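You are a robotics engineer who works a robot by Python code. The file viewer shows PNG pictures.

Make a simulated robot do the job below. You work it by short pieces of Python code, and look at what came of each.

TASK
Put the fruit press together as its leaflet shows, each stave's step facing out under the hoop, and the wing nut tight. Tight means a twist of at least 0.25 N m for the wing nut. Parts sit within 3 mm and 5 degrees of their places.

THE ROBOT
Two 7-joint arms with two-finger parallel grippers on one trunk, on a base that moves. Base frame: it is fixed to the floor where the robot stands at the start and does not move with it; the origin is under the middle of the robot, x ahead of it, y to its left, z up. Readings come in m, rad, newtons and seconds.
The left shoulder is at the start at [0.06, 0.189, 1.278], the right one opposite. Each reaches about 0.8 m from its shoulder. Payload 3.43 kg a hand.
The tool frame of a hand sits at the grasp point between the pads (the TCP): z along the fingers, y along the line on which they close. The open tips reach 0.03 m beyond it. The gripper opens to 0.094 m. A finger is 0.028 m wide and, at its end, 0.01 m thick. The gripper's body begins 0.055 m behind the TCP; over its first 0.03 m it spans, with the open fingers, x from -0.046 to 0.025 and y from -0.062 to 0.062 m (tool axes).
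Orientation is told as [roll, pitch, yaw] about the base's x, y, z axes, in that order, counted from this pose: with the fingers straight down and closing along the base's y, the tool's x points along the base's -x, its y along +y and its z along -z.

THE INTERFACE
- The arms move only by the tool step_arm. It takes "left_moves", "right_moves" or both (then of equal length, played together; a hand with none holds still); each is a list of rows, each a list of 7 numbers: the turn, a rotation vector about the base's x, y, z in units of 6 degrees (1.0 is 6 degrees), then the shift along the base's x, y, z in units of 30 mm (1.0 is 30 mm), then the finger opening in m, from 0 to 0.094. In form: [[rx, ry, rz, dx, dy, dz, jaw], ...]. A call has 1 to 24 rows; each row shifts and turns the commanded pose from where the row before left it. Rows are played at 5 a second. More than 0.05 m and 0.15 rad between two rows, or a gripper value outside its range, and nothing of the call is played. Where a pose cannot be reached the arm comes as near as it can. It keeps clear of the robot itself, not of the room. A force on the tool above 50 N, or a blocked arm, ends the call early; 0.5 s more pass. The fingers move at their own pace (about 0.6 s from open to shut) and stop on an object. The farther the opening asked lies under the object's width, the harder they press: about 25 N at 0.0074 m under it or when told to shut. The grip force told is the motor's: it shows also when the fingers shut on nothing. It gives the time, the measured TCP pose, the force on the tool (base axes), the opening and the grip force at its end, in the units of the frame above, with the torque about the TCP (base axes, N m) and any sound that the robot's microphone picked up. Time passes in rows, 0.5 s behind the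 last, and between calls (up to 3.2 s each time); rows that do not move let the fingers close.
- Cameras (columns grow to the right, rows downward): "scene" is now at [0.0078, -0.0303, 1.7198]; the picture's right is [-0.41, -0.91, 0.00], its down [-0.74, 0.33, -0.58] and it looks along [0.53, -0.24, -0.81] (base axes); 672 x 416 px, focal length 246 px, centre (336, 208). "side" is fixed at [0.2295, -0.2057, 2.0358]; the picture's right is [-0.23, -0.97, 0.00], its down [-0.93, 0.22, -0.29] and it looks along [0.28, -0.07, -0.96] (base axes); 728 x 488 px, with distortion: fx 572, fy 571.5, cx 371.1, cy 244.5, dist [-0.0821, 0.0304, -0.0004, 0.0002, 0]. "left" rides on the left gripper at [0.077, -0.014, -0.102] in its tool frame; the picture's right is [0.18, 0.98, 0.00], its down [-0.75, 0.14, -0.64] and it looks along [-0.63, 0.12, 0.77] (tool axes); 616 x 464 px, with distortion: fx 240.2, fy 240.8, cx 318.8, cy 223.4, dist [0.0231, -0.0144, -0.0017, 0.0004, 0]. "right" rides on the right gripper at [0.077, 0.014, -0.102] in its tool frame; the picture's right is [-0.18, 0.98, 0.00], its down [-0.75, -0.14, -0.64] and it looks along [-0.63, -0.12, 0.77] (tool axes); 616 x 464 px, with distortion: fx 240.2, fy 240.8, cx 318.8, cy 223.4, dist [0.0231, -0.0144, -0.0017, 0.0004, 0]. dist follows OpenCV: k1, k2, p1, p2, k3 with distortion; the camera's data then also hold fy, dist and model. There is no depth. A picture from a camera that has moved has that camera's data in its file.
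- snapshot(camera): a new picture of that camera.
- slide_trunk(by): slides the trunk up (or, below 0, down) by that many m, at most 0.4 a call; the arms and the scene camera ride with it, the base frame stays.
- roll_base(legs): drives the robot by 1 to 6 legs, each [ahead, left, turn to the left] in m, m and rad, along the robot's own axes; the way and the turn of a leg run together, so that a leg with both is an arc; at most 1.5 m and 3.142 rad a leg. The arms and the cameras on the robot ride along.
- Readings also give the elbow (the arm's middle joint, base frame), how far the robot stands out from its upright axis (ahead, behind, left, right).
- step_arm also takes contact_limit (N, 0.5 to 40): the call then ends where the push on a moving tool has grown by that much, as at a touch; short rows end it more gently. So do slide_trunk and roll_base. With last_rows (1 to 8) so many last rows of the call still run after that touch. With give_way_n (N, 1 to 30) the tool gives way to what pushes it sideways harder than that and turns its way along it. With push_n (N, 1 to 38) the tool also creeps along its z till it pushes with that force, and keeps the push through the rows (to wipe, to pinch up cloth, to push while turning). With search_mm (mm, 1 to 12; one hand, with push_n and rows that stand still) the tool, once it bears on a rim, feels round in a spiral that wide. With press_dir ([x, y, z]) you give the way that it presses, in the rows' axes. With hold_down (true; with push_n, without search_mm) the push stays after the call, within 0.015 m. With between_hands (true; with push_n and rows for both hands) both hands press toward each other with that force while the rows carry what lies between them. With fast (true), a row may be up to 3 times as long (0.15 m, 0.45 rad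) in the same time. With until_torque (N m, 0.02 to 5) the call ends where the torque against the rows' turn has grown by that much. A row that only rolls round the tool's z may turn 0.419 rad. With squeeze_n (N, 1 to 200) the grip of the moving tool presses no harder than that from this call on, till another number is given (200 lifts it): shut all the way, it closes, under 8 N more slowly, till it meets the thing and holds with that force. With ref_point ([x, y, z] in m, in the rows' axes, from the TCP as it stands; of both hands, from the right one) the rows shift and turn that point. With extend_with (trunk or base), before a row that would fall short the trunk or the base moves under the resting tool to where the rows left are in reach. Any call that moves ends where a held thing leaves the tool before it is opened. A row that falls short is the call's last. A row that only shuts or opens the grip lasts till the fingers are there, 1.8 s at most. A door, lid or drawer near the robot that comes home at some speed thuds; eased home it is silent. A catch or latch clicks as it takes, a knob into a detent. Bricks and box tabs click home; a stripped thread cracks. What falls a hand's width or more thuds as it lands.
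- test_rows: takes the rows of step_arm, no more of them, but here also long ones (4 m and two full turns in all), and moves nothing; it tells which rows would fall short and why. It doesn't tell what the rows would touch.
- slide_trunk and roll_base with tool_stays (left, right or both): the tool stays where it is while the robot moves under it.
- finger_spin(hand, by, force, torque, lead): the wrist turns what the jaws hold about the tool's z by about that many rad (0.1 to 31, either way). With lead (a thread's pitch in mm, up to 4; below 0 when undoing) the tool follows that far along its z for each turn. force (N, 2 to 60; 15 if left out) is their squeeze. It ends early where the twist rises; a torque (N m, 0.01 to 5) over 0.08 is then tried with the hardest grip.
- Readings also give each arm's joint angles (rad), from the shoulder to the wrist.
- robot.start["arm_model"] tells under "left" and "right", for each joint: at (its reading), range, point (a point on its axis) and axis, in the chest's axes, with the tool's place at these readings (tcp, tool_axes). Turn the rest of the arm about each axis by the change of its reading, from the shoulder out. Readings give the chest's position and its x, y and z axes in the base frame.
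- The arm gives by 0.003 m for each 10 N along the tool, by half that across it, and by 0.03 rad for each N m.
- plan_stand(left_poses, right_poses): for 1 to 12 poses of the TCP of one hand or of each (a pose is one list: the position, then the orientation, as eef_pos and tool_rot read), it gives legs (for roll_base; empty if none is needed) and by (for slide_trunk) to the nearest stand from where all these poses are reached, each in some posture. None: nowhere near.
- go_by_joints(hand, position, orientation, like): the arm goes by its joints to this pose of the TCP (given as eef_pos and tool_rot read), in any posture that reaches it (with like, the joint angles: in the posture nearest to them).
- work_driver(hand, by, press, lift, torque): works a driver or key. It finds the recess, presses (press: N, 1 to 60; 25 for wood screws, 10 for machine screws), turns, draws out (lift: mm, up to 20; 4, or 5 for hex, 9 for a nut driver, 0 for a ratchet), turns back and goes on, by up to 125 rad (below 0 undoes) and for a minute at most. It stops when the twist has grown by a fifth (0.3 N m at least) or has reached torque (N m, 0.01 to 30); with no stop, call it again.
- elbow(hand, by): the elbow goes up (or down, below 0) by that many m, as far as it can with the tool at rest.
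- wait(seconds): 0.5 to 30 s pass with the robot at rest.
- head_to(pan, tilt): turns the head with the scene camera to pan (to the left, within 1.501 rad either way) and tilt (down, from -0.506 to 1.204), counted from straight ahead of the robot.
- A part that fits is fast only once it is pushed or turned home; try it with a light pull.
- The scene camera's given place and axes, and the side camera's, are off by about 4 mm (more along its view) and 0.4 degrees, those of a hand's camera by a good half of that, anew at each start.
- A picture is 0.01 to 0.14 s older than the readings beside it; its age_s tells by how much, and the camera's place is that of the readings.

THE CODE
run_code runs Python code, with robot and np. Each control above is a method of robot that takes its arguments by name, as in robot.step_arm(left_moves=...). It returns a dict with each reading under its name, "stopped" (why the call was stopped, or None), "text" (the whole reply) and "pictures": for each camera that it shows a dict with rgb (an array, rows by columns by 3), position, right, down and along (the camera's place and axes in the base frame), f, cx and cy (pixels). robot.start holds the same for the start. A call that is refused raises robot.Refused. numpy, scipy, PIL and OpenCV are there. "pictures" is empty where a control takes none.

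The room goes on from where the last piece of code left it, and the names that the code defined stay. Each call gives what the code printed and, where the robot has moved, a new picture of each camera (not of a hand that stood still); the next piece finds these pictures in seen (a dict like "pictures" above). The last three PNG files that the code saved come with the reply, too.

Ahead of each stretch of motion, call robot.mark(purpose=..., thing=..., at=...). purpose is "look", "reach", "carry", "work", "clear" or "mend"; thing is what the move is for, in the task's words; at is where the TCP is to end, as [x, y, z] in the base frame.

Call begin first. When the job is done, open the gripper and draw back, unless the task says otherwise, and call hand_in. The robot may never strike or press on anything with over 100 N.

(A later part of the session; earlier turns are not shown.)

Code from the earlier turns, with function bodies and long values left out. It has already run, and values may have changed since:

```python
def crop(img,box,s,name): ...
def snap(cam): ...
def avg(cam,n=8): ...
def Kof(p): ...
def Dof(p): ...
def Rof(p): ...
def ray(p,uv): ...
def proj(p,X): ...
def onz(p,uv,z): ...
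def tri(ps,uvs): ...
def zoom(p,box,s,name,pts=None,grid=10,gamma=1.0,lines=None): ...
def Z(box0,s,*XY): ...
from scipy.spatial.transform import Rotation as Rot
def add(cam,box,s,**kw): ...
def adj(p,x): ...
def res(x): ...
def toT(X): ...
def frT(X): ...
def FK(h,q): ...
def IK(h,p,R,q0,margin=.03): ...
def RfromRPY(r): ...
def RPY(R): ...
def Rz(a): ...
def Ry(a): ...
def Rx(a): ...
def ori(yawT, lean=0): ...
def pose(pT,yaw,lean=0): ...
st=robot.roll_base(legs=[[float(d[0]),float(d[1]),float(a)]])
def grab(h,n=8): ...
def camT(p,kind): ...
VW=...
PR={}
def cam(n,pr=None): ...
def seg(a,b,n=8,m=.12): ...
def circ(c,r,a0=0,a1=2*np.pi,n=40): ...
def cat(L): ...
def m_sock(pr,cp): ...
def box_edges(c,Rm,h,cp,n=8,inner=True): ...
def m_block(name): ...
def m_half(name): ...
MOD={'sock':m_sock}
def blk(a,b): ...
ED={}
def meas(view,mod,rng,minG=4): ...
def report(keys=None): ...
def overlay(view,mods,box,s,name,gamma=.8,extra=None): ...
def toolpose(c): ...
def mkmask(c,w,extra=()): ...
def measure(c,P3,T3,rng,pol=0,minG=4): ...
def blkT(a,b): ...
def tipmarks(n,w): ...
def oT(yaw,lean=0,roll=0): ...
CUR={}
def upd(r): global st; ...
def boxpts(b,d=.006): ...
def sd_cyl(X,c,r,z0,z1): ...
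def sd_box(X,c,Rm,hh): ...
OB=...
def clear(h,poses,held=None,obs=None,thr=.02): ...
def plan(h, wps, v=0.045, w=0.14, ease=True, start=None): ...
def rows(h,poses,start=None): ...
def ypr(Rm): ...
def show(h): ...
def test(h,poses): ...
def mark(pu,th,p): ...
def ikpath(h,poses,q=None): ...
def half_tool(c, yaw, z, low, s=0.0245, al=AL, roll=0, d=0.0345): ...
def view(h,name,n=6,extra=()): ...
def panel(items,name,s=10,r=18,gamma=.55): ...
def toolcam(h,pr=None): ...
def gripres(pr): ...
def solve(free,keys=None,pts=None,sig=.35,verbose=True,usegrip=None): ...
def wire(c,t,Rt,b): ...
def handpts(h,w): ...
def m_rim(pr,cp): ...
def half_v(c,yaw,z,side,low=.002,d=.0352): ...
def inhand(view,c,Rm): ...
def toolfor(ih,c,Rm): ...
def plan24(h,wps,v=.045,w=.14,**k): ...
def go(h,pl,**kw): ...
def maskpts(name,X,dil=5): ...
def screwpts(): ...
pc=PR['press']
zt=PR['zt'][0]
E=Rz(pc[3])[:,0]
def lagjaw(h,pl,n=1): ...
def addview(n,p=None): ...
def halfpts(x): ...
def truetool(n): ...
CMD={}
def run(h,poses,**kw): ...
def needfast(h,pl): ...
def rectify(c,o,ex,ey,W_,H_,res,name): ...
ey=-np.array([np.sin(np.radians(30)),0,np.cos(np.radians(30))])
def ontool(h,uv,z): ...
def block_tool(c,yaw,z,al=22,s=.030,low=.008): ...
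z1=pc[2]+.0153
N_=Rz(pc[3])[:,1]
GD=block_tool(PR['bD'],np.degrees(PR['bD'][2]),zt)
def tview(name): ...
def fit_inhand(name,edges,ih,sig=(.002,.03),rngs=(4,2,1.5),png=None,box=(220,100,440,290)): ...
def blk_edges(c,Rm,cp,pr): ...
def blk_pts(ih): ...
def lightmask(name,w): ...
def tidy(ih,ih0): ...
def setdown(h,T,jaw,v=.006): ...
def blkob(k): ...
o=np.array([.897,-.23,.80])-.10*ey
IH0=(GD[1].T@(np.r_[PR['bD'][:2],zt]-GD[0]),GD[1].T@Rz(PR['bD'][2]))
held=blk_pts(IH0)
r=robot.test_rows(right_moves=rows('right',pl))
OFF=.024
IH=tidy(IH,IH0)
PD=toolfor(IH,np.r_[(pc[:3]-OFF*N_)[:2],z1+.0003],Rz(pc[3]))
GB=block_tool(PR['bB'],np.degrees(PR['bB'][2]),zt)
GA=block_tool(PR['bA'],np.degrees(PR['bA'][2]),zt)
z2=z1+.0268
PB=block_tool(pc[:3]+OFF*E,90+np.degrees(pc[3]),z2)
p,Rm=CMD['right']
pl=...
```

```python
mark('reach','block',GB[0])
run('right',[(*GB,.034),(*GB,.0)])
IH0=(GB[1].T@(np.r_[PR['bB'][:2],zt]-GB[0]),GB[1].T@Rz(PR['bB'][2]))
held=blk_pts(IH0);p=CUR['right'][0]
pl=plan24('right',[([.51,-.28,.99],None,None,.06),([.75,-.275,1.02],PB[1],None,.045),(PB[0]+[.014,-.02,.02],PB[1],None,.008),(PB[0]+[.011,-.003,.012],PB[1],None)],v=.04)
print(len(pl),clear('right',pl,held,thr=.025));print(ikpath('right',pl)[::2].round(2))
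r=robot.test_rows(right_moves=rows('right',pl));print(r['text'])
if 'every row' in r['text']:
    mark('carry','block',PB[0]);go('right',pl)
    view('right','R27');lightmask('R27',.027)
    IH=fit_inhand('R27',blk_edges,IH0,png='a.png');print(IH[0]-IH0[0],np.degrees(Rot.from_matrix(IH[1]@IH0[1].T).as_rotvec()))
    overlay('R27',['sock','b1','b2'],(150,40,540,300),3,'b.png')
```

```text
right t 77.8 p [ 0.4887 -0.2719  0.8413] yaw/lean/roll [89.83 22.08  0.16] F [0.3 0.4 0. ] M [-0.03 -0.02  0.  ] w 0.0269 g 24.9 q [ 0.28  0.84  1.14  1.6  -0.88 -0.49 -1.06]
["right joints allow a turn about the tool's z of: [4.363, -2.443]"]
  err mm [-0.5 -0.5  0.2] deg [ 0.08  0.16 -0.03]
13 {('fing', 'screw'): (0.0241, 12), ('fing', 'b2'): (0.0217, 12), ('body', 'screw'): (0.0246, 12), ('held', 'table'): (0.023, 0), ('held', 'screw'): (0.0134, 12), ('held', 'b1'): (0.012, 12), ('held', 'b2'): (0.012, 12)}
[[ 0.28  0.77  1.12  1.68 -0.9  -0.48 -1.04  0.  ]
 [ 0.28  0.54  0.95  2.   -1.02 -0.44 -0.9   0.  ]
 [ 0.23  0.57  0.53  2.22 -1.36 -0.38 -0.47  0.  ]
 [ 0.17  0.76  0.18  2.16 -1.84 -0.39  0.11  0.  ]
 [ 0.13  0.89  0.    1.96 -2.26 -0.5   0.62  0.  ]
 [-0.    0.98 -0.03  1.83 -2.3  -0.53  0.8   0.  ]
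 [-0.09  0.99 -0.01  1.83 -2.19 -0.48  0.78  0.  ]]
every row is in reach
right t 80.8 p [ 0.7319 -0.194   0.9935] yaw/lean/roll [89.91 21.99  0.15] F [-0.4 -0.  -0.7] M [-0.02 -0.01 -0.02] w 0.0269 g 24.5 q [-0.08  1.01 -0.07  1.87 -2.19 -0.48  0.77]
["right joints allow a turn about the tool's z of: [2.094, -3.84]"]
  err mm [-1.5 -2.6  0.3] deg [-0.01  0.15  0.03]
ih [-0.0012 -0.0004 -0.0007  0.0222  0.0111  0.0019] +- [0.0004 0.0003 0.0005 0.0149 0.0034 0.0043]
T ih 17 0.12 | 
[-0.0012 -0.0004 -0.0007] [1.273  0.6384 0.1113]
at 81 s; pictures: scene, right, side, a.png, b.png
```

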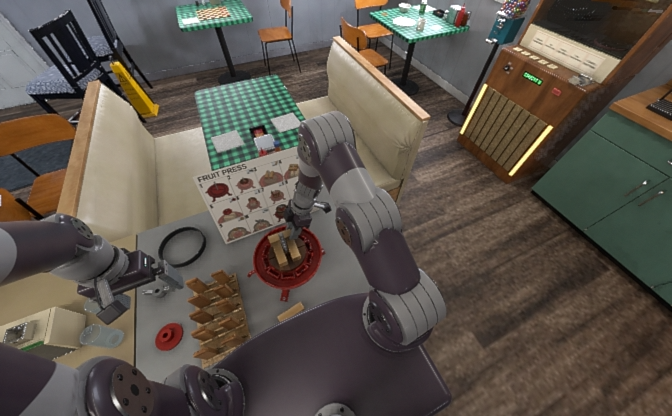

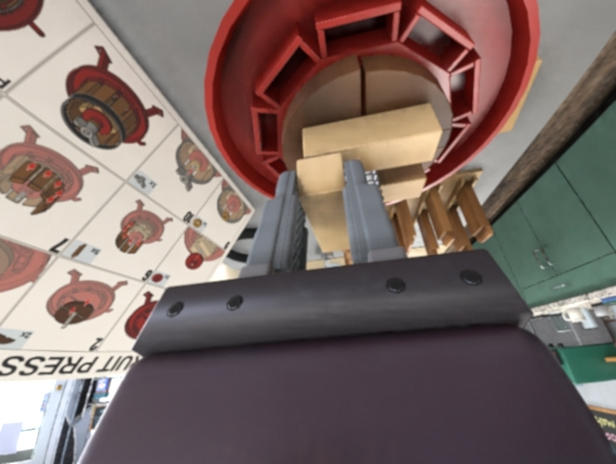

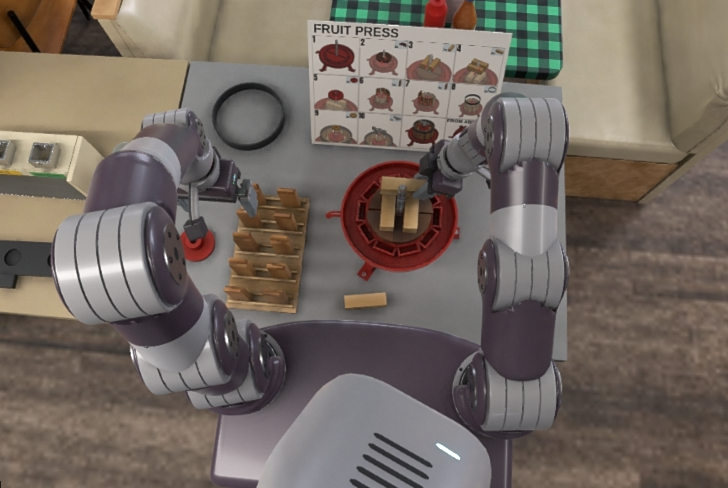

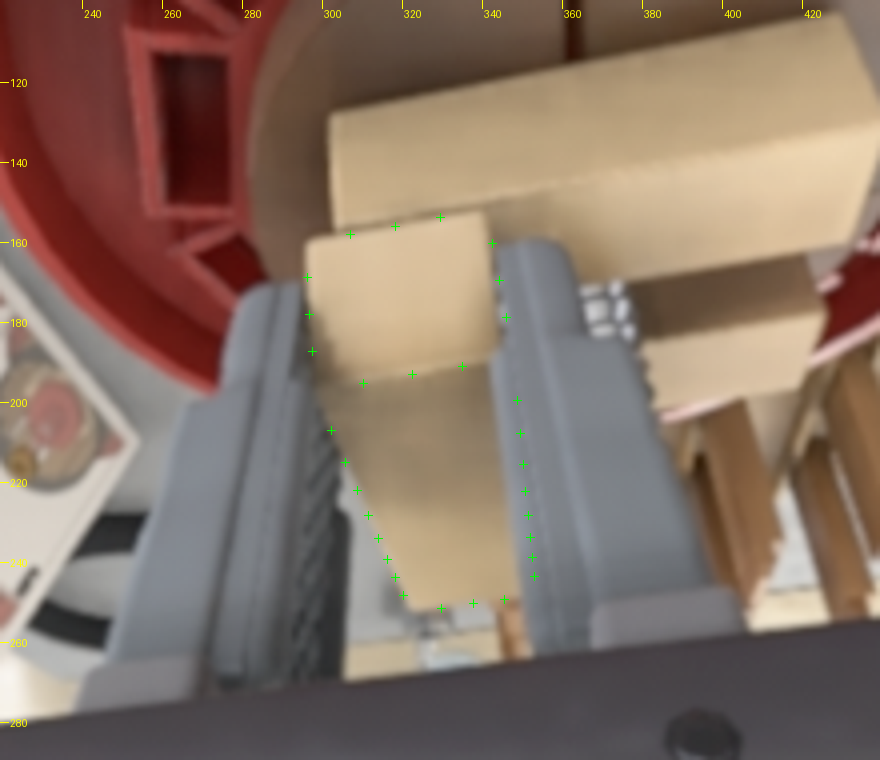

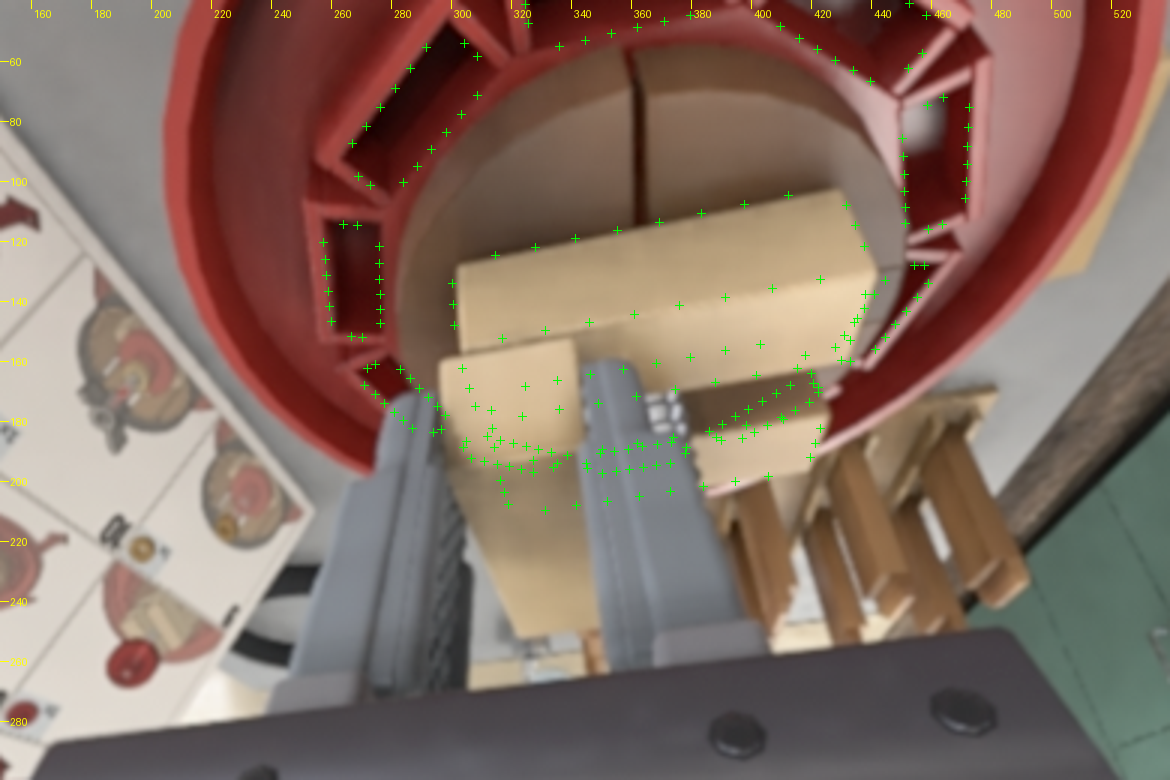

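```python
def locate(name,mods,rngs=(3,1.5),apply=.75,tgt=None):
    K=[(name,m) for m in mods]
    for rng in rngs:
        for v,m in K:meas(v,m,rng)
        solve(['v_'+name],K,[],verbose=False)
    t,Rt=truetool(name);h=VW[name]['kind'];print('located',t,ypr(Rt),'vs read',((t-CUR[h][0])*1e3).round(1),end=' ');report(K)
    for k in K:
        if k[1]!='sock':del ED[k]
    if apply:
        c0=CMD.get(h) or CUR[h];CMD[h]=(c0[0]+apply*(t-c0[0]),c0[1])
    return t,Rt
def heldw(name,held):t,Rt=toolpose(VW[name]);return held@Rt.T+t
def stackpts(): return np.concatenate([circ(np.r_[pc[:2],z],r,n=16)[0] for r,z in[(.069,.898),(.069,.9135),(.06,ZS)]])
ZS=z2
maskpts('R27',heldw('R27',held),7);maskpts('R27',stackpts(),3)
locate('R27',['sock'])
IH=tidy(IH,IH0);PB=toolfor(IH,np.r_[(pc[:3]+OFF*E)[:2],z2+.0003],Rz(pc[3]+np.pi/2))
mark('carry','block',PB[0])
setdown('right',PB,.034)
view('right','R28');lightmask('R28',.034)
PR['b3']=np.r_[(pc[:3]+OFF*E)[:2],np.pi/2,z2];MOD['b3']=m_block('b3');OB['b3']=blkob('b3');overlay('R28',['b3','b2'],(200,60,500,300),4,'a.png')
p,Rm=CMD['right']
pl=lagjaw('right',plan24('right',[(p-.05*Rm[:,2],None,.034,.008),([.69,-.245,1.035],None,.04,.03),([.55,-.19,.99],GA[1],.046,.05),(GA[0]-.05*GA[1][:,2],GA[1],.046,.02),(*GA,.046)],v=.035))
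print(len(pl),clear('right',pl[1:],thr=.03),[x[0].round(3) for x in pl[:4]]);print(ikpath('right',pl)[::2].round(2));test('right',pl)
rectify(cam('R27'),np.array([.897,.075,.80])-.30*ey,np.array([0,-1,0]),ey,1400,1000,.0003,'b.png');
```

```text
located [ 0.7315 -0.1927  0.9941] [89.88 22.03  0.15] vs read [-0.4  1.3  0.7] R27 sock 73 0.21 | 
right t 82.1 p [ 0.726  -0.1888  0.9833] yaw/lean/roll [89.68 22.29 -0.14] F [ 2.4 -2.3 10.6] M [ 0.12 -0.07 -0.07] w 0.0269 g 25.0 q [-0.09  1.03 -0.04  1.87 -2.1  -0.45  0.68]
["right joints allow a turn about the tool's z of: [2.269, -3.84]"]
  err mm [3.5 0.7 3.1] deg [-0.03 -0.14 -0.19]
right t 83.1 p [ 0.7257 -0.1882  0.9828] yaw/lean/roll [89.76 22.25 -0.11] F [ 0.2  0.1 -0.1] M [-0.04  0.02 -0.01] w 0.0338 g 0.1 q [-0.1   1.03 -0.04  1.87 -2.11 -0.45  0.69]
['left_mean force: [0.11, -0.11, 0.11]', 'right_mean force: [0.01, -0.14, 0.04]', "right joints allow a turn about the tool's z of: [2.269, -3.84]"]
  err mm [1.8 1.  1.4] deg [-0.06 -0.05 -0.03]
13 {('fing', 'table'): (0.0081, 11), ('fing', 'tray'): (-0.0011, 8), ('body', 'tray'): (-0.0094, 11)} [array([ 0.725, -0.196,  1.002]), array([ 0.719, -0.213,  1.029]), array([ 0.694, -0.236,  1.032]), array([ 0.661, -0.233,  1.026])]
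[[-0.08  0.98 -0.06  1.91 -2.16 -0.47  0.73  0.  ]
 [ 0.03  0.84 -0.03  2.07 -2.17 -0.48  0.62  0.  ]
 [-0.02  0.72  0.18  2.17 -1.79 -0.4   0.18  0.  ]
 [-0.13  0.57  0.54  2.13 -1.35 -0.39 -0.26  0.  ]
 [-0.26  0.61  0.82  1.92 -1.02 -0.45 -0.5   0.  ]
 [-0.38  0.81  0.9   1.69 -0.85 -0.51 -0.56  0.  ]
 [-0.44  0.93  0.9   1.58 -0.81 -0.52 -0.55  0.  ]]
test: every row is in reach
at 83 s; pictures: scene, right, side, a.png, b.png
```

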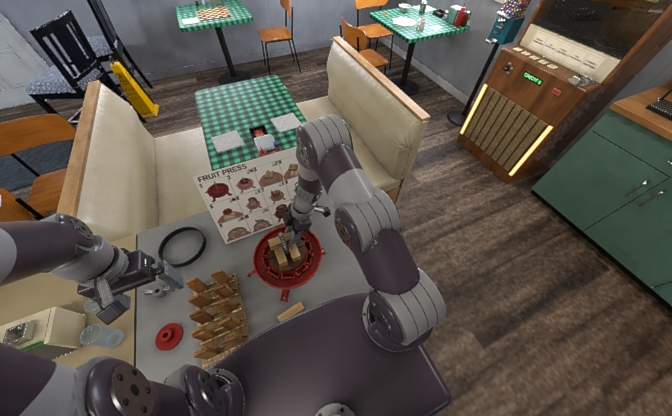

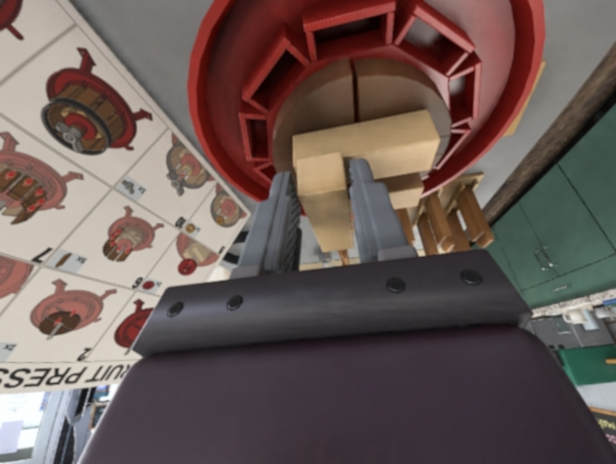

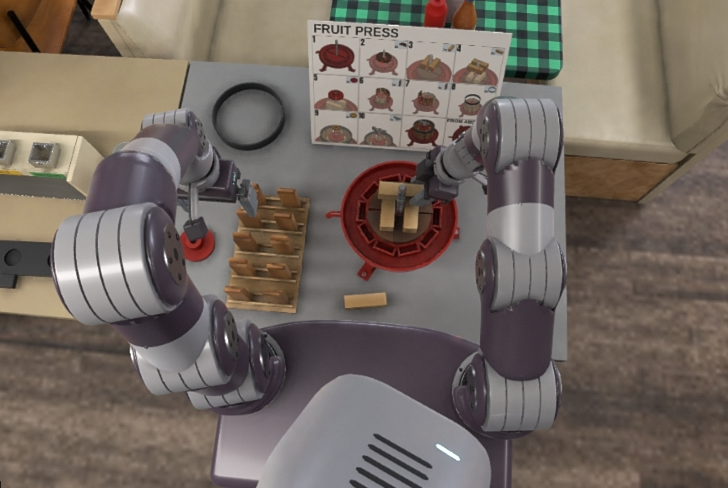

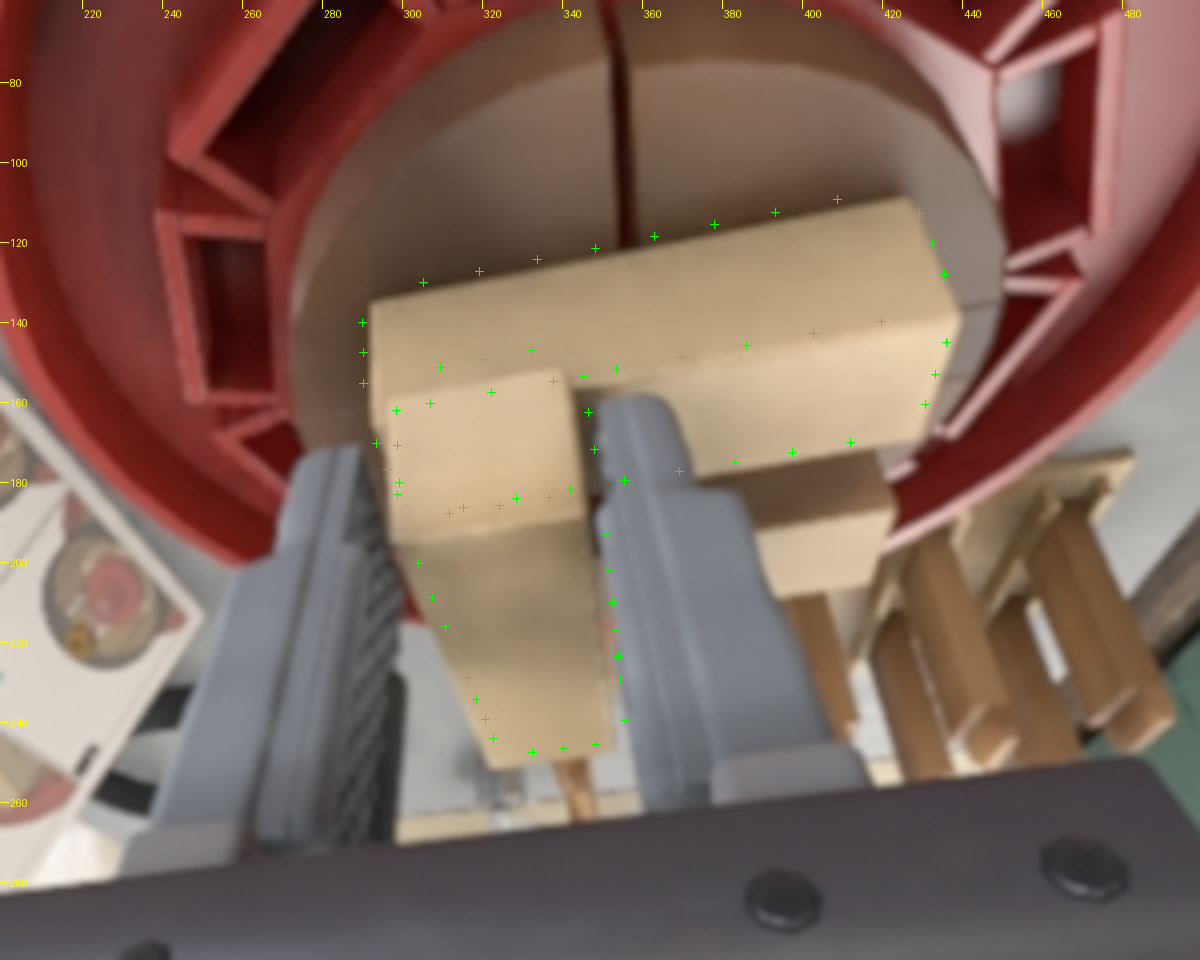

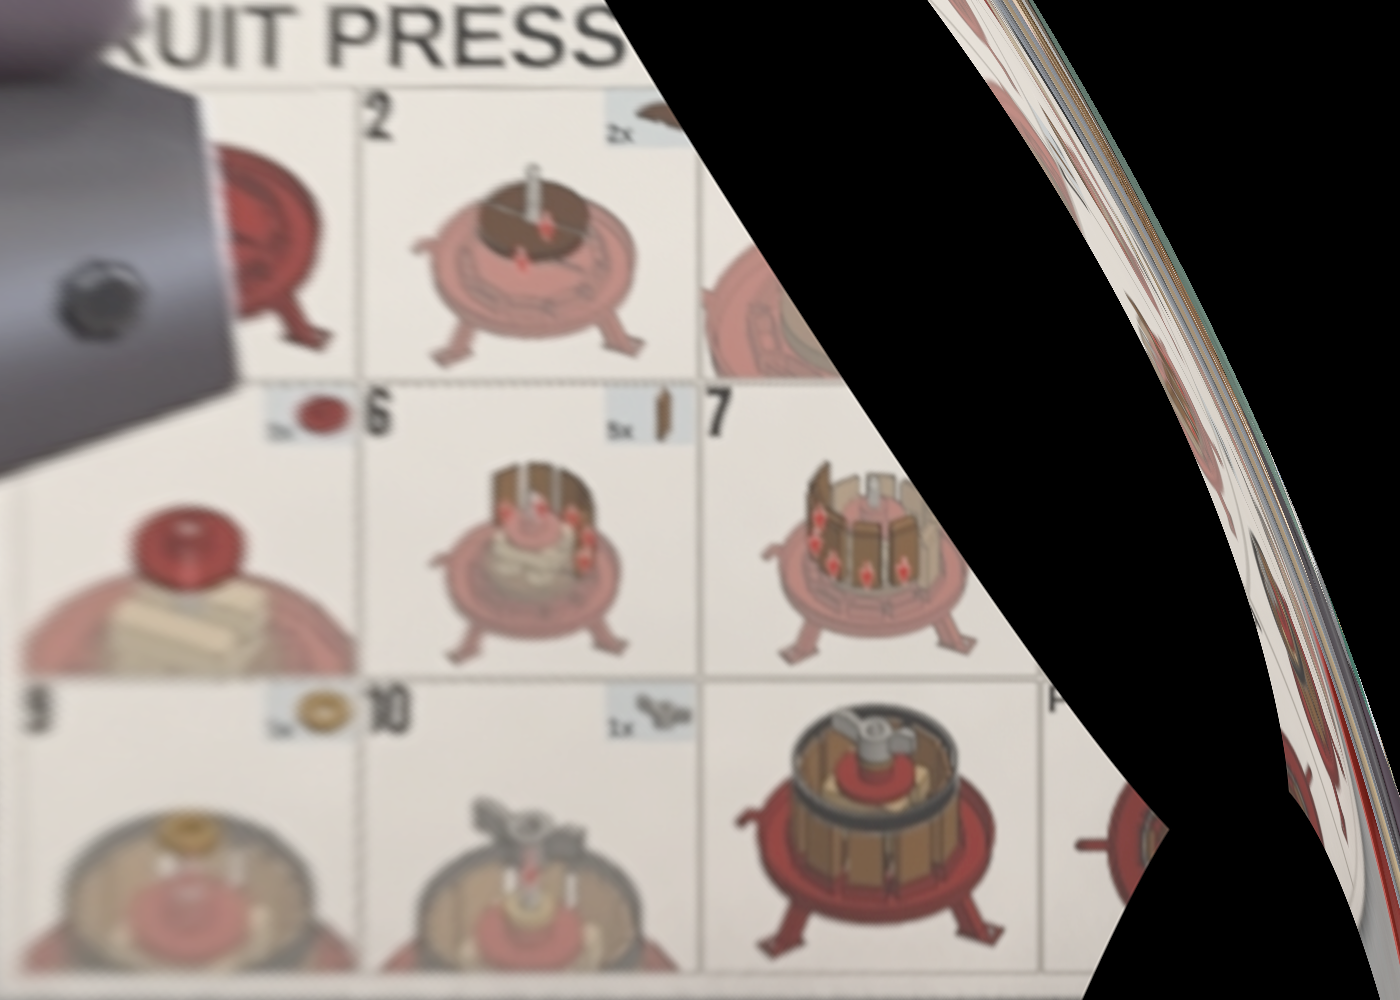

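```python
addview('S7',camT(avg('side'),'side'))
m0=VW['R28']['mask'].copy();maskpts('R28',heldw('R28',held),7);maskpts('R28',stackpts(),3)
locate('R28',['sock'],apply=0);VW['R28']['mask']=m0
PR['b3'][0]+=.002;PR['b3'][3]+=.002
K=[('R28','b3'),('S7','b3')]
for rng in(3,1.5):
    for v,m in K:meas(v,m,rng,3)
    solve(['b3'],K,[],verbose=rng<2)
report(K)
K2=[('S6','b1'),('S6','b2'),('R25','b2'),('R22','b1')]
for rng in(3,1.5):
    for v,m in K2:meas(v,m,rng,3)
    solve(['b1','b2'],K2,[],verbose=rng<2)
for k in('b1','b2','b3'):print(k,(PR[k][:2]-pc[:2])*1e3)
overlay('R28',['b3'],(200,60,500,300),4,'a.png');overlay('S7',['b3'],(355,165,445,260),9,'b.png')
```

```text
located [ 0.7251 -0.1876  0.9825] [89.75 22.26 -0.1 ] vs read [-0.6  0.6 -0.3] R28 sock 73 0.22 | 
b3 [ 0.7247 -0.1457  1.5762  0.9428] +- [0.0002 0.0003 0.0048 0.0003]
R28 b3 16 0.19 | S7 b3 32 0.46 | 
b1 [ 0.6982 -0.1228 -0.0046  0.9149] +- [0.0003 0.0001 0.0025 0.0003]
b2 [ 0.6979 -0.1701 -0.0048  0.9147] +- [0.0003 0.0001 0.0025 0.0002]
b1 [-0.3714 24.2245]
b2 [ -0.6638 -23.0704]
b3 [26.17    1.3239]
at 83 s; pictures: a.png, b.png
```

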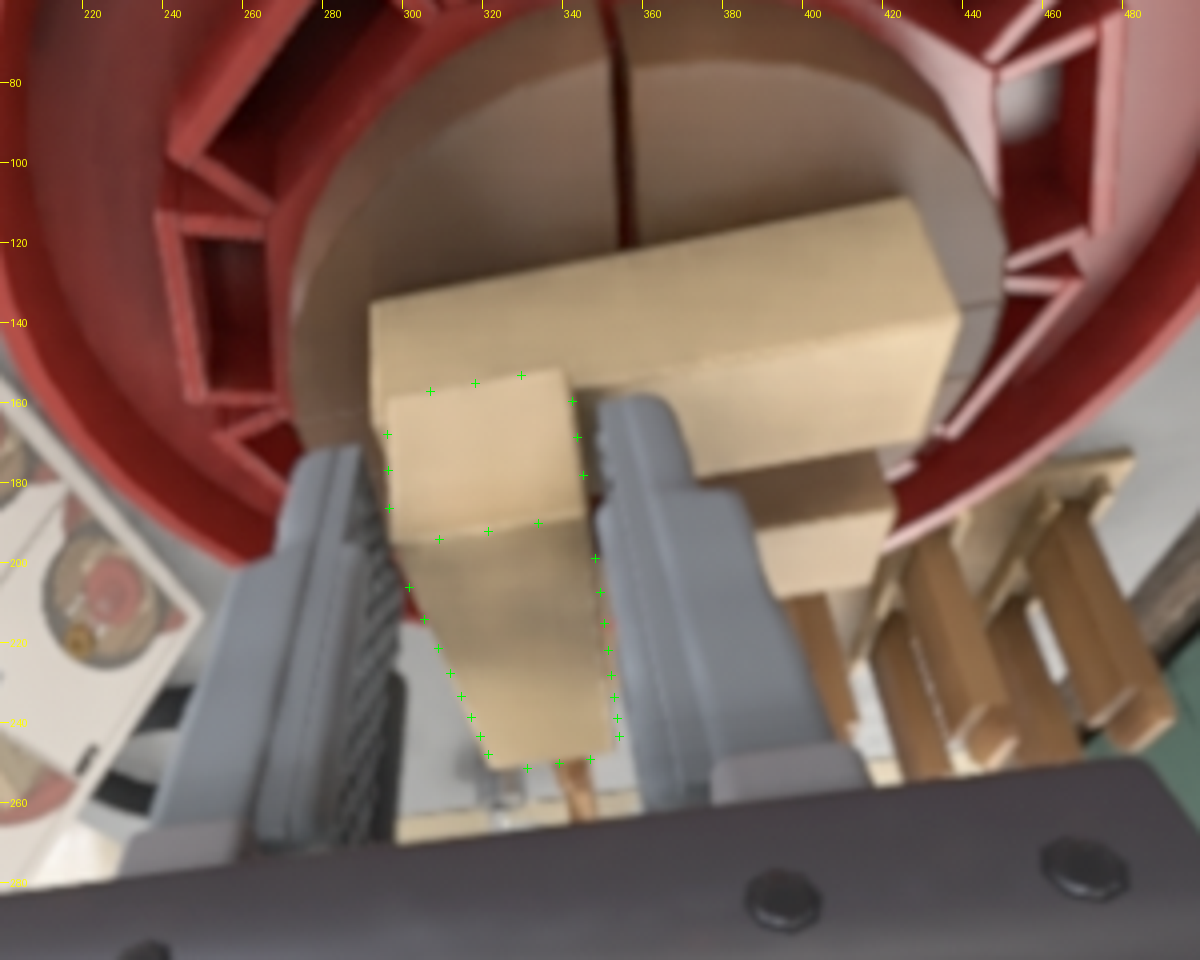

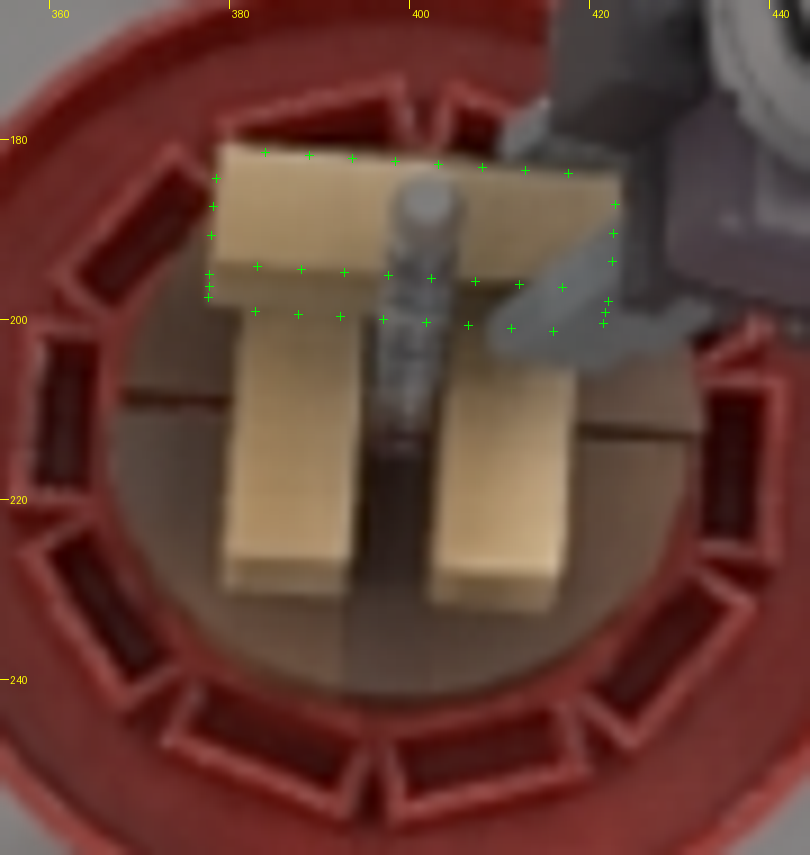

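```python
p,Rm=CMD['right'];q=p+[-.0026,-.0008,.0003]
mark('mend','block',q)
run('right',[(p,Rm,.02),(q,Rm,.02),(q,Rm,.02),(q,Rm,.034)])
view('right','R29');lightmask('R29',.034);addview('S8',camT(avg('side'),'side'))
m0=VW['R29']['mask'].copy();maskpts('R29',heldw('R29',held),7);maskpts('R29',stackpts(),3)
locate('R29',['sock']);VW['R29']['mask']=m0
for k in K:del ED[k]
PR['b3'][0]-=.002;K=[('R29','b3'),('S8','b3')]
for rng in(3,1.5):
    for v,m in K:meas(v,m,rng,3)
    solve(['b3'],K,[],verbose=rng<2)
print((PR['b3'][:2]-pc[:2])*1e3,PR['p_top'])
overlay('R29',['b3'],(200,60,500,300),4,'a.png');overlay('S8',['b3'],(355,165,445,260),9,'b.png')
GA=block_tool([.5135,-.0885],92,zt)
p,Rm=CMD['right']
pl=lagjaw('right',plan24('right',[(p-.05*Rm[:,2],None,.034,.008),([.69,-.25,1.04],None,.04,.03),([.52,-.18,1.01],GA[1],.07,.05),(GA[0]+[-.003,0,.06],GA[1],.07,.02),(*GA,.07)],v=.035))
print(len(pl),clear('right',pl[1:],thr=.03,obs={**OB,'bA':blkob('bA')}));test('right',pl)
```

```text
right t 84.5 p [ 0.7227 -0.1901  0.9805] yaw/lean/roll [89.92 22.37 -0.1 ] F [-0.4 -0.1  0.1] M [0.02 0.02 0.02] w 0.0338 g 0.0 q [-0.09  1.02 -0.03  1.88 -2.08 -0.45  0.65]
['left_mean force: [0.37, 0.53, -0.2]', 'right_mean force: [0.92, -0.21, 2.57]', "right joints allow a turn about the tool's z of: [2.269, -3.84]"]
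  err mm [ 0.7 -0.5 -1.8] deg [ 0.08 -0.03  0.14]
located [ 0.721  -0.1887  0.9799] [89.93 22.39 -0.07] vs read [-1.6  1.4 -0.6] R29 sock 75 0.17 | 
b3 [ 0.7229 -0.1466  1.568   0.9431] +- [0.0001 0.0003 0.0038 0.0002]
[24.3514  0.3454] [ 0.699  -0.1468  1.0376]
15 {('fing', 'table'): (0.0081, 13), ('fing', 'tray'): (0.0069, 13), ('fing', 'bA'): (0.0065, 12), ('body', 'tray'): (0.0089, 13)}
test: every row is in reach
at 85 s; pictures: scene, right, side, a.png, b.png
```

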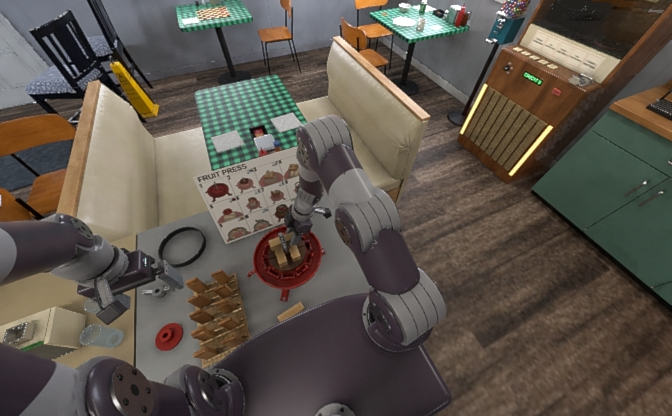

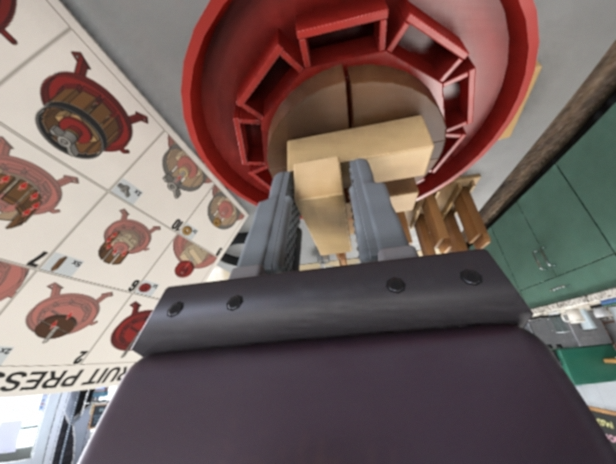

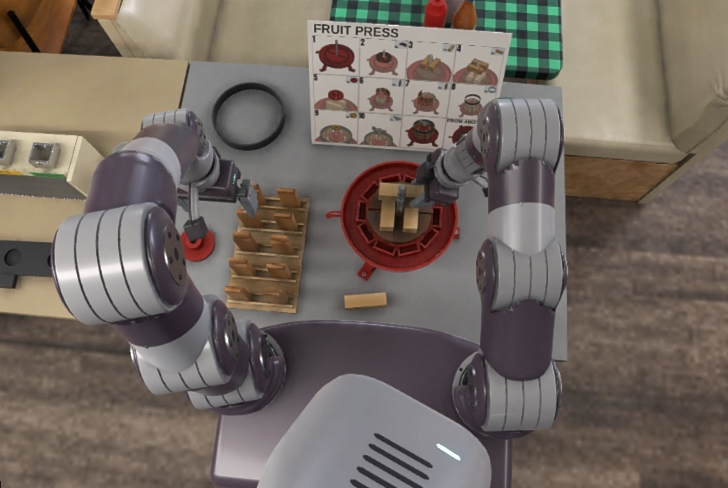

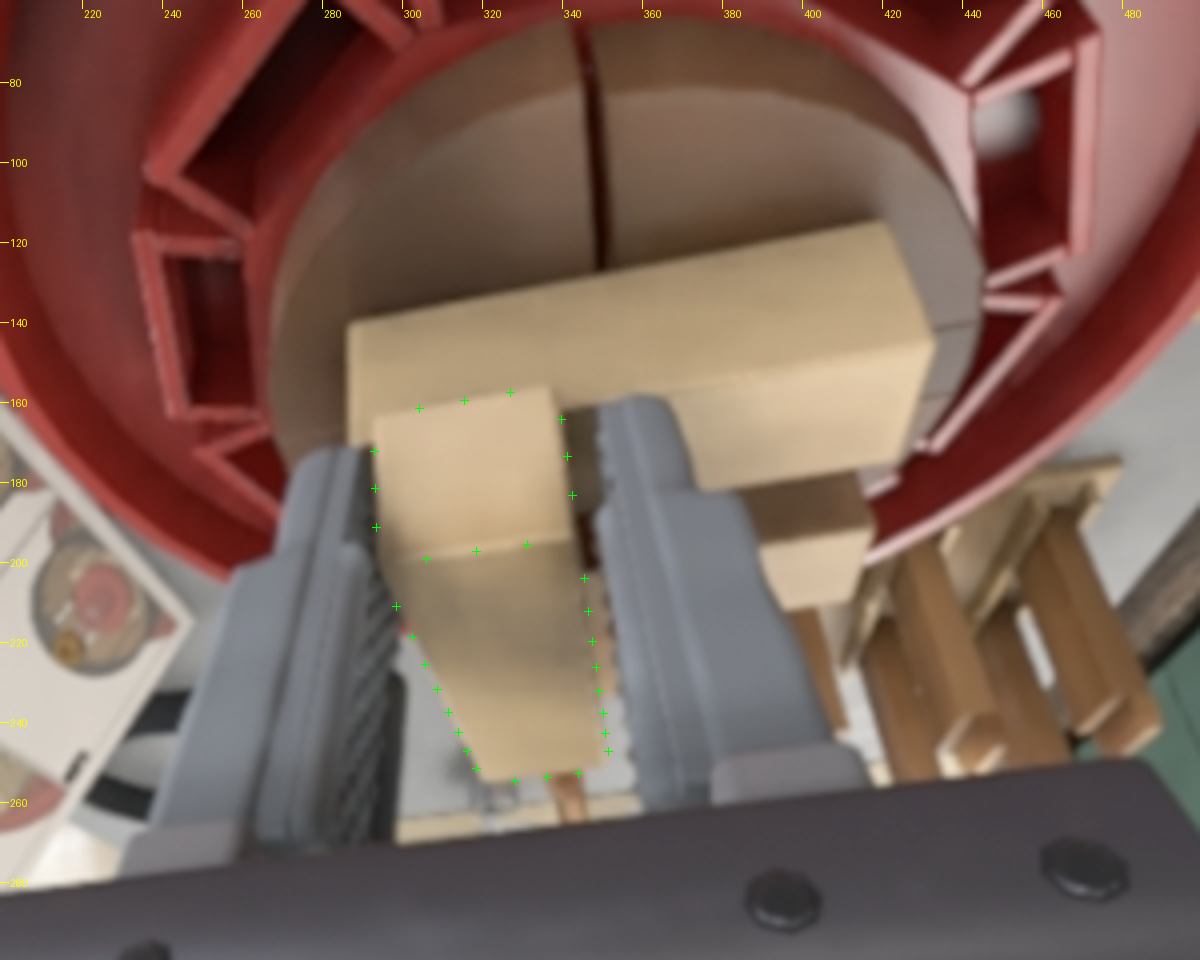

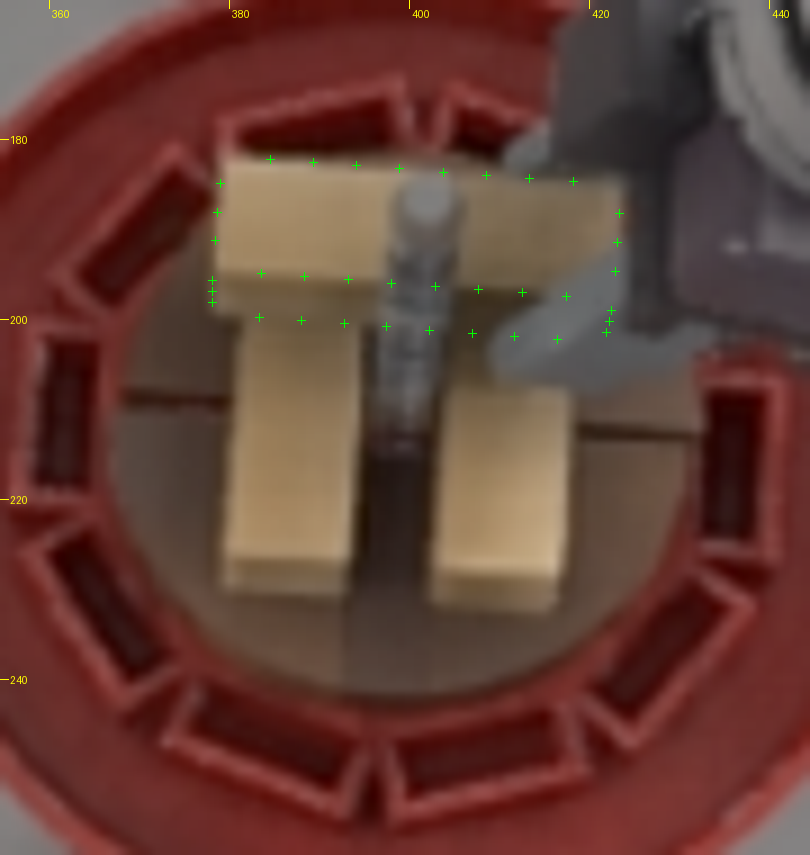

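```python
pl=lagjaw('right',plan24('right',[(p-.06*Rm[:,2]+[.002,0,0],None,.034,.006),([.69,-.25,1.045],None,.04,.03),([.52,-.18,1.01],GA[1],.07,.05),(GA[0]+[-.003,0,.06],GA[1],.07,.02),(*GA,.07)],v=.033))
pl=[(p-.008*Rm[:,2]+[.0015,0,0],Rm,.034)]+pl
mark('reach','block',GA[0]);go('right',pl)
view('right','R30');lightmask('R30',.07);overlay('R30',['bA'],(200,80,480,300),4,'a.png')
```

```text
right t 88.4 p [ 0.5157 -0.1311  0.8405] yaw/lean/roll [92.07 21.98  0.08] F [-0.2 -0.3 -1. ] M [ 0.02 -0.03 -0.02] w 0.0699 g 0.1 q [-0.47  0.97  0.86  1.68 -0.62 -0.62 -0.59]
["right joints allow a turn about the tool's z of: [3.665, -2.793]"]
  err mm [ 0.8 -1.3 -0.6] deg [-0.02  0.08  0.07]
at 88 s; pictures: scene, right, side, a.png
```

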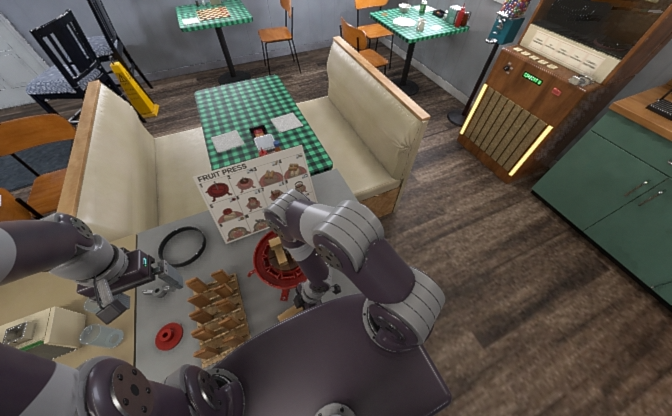

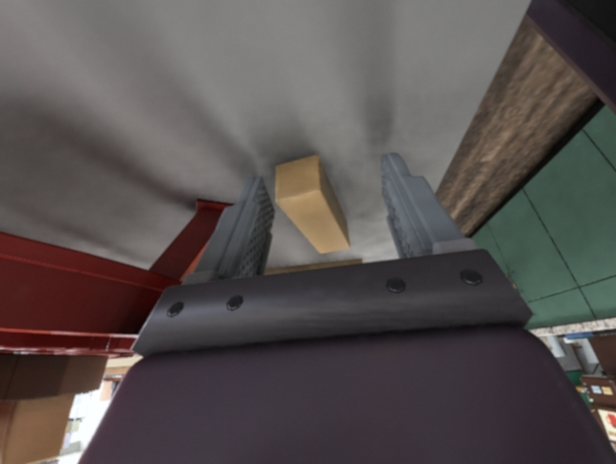

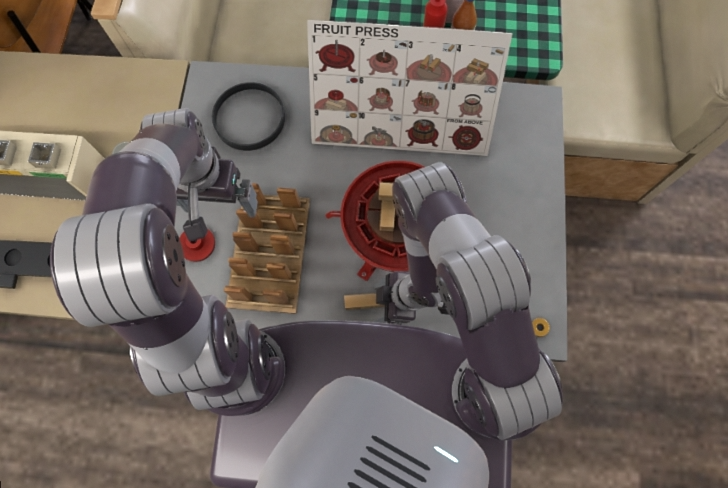

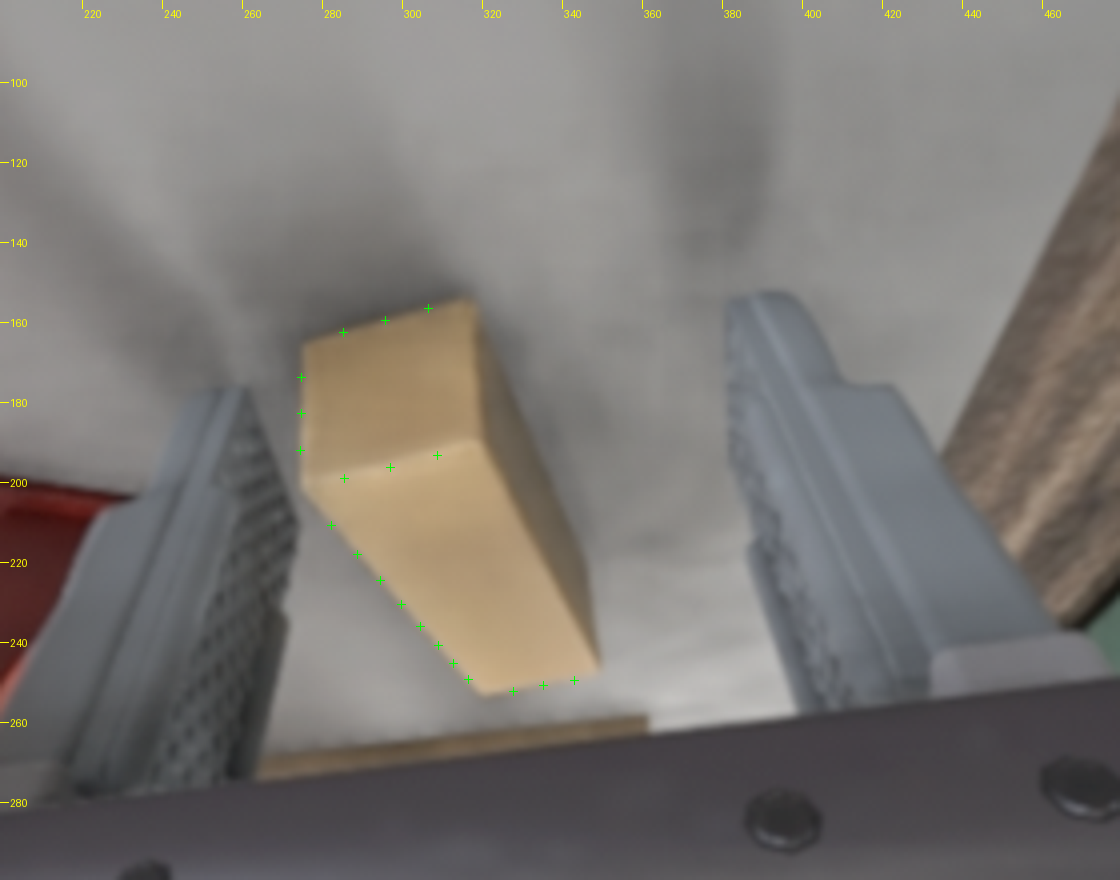

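```python
mark('reach','block',GA[0])
run('right',[(*GA,.056),(*GA,.044),(*GA,.033),(*GA,.0)])
z2=.9425
IH0=(GA[1].T@(np.array([.5135,-.0885,zt])-GA[0]),GA[1].T@Rz(np.radians(92)))
view('right','R31');lightmask('R31',.027);IH=fit_inhand('R31',blk_edges,IH0,png='a.png');print(IH[0]-IH0[0],np.degrees(Rot.from_matrix(IH[1]@IH0[1].T).as_rotvec()))
IH=tidy(IH,IH0);PA=toolfor(IH,np.r_[(pc[:3]-OFF*E)[:2],z2],Rz(pc[3]+np.pi/2))
held=blk_pts(IH);p=CUR['right'][0]
pl=plan24('right',[([.513,-.14,1.01],None,None,.05),(PA[0]+[-.03,-.003,.028],PA[1],None,.012),(PA[0]+[-.008,-.001,.012],PA[1],None)],v=.04)
print(len(pl),clear('right',pl,held,thr=.025))
r=robot.test_rows(right_moves=rows('right',pl));print(r['text'])
if 'every row' in r['text'] and abs(st['right_gripper_width']-.027)<.002:
    mark('carry','block',PA[0]);go('right',pl)
    view('right','R32');lightmask('R32',.027)
    IH=fit_inhand('R32',blk_edges,IH0,png='a.png');print(IH[0]-IH0[0],np.degrees(Rot.from_matrix(IH[1]@IH0[1].T).as_rotvec()))
    overlay('R32',['sock','b3'],(150,40,540,300),3,'b.png')
```

```text
right t 90.0 p [ 0.5151 -0.1301  0.8418] yaw/lean/roll [92.2  22.28  0.22] F [-0.5  1.4  2.2] M [-0.01  0.05 -0.03] w 0.027 g 25.4 q [-0.46  0.96  0.86  1.68 -0.63 -0.63 -0.59]
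['left_mean force: [0.23, -0.11, 0.18]', 'right_mean force: [0.32, 0.24, 1.13]', "right joints allow a turn about the tool's z of: [3.665, -2.793]"]
  err mm [ 0.1 -0.3  0.7] deg [0.28 0.23 0.2 ]
ih [-0.0036 -0.001   0.0039  0.0049 -0.0209  0.0006] +- [0.0004 0.0003 0.0006 0.0163 0.0039 0.004 ]
T ih 17 0.12 | 
[-0.0036 -0.001   0.0039] [ 0.2815 -1.1975  0.0327]
10 {('fing', 'screw'): (0.0236, 9), ('body', 'tray'): (0.0127, 0), ('held', 'table'): (0.0201, 0), ('held', 'screw'): (0.0102, 9), ('held', 'b1'): (0.0127, 9), ('held', 'b2'): (0.013, 9)}
every row is in reach
right t 92.3 p [ 0.6659 -0.1948  0.9977] yaw/lean/roll [89.9  21.15 -0.05] F [ 0.  -0.1  0.4] M [-0.03  0.02  0.03] w 0.027 g 25.2 q [-0.11  0.85  0.08  2.08 -1.8  -0.38  0.36]
["right joints allow a turn about the tool's z of: [2.618, -4.189]"]
  err mm [-0.5 -1.1 -0.7] deg [-0.25 -0.05  0.03]
ih [ 0.0033  0.0007 -0.0048  0.0098  0.025   0.0153] +- [0.0005 0.0003 0.0006 0.0147 0.0034 0.0043]
T ih 17 0.18 | 
[ 0.0033  0.0007 -0.0048] [0.5605 1.4347 0.8755]
at 92 s; pictures: scene, right, side, a.png, b.png
```

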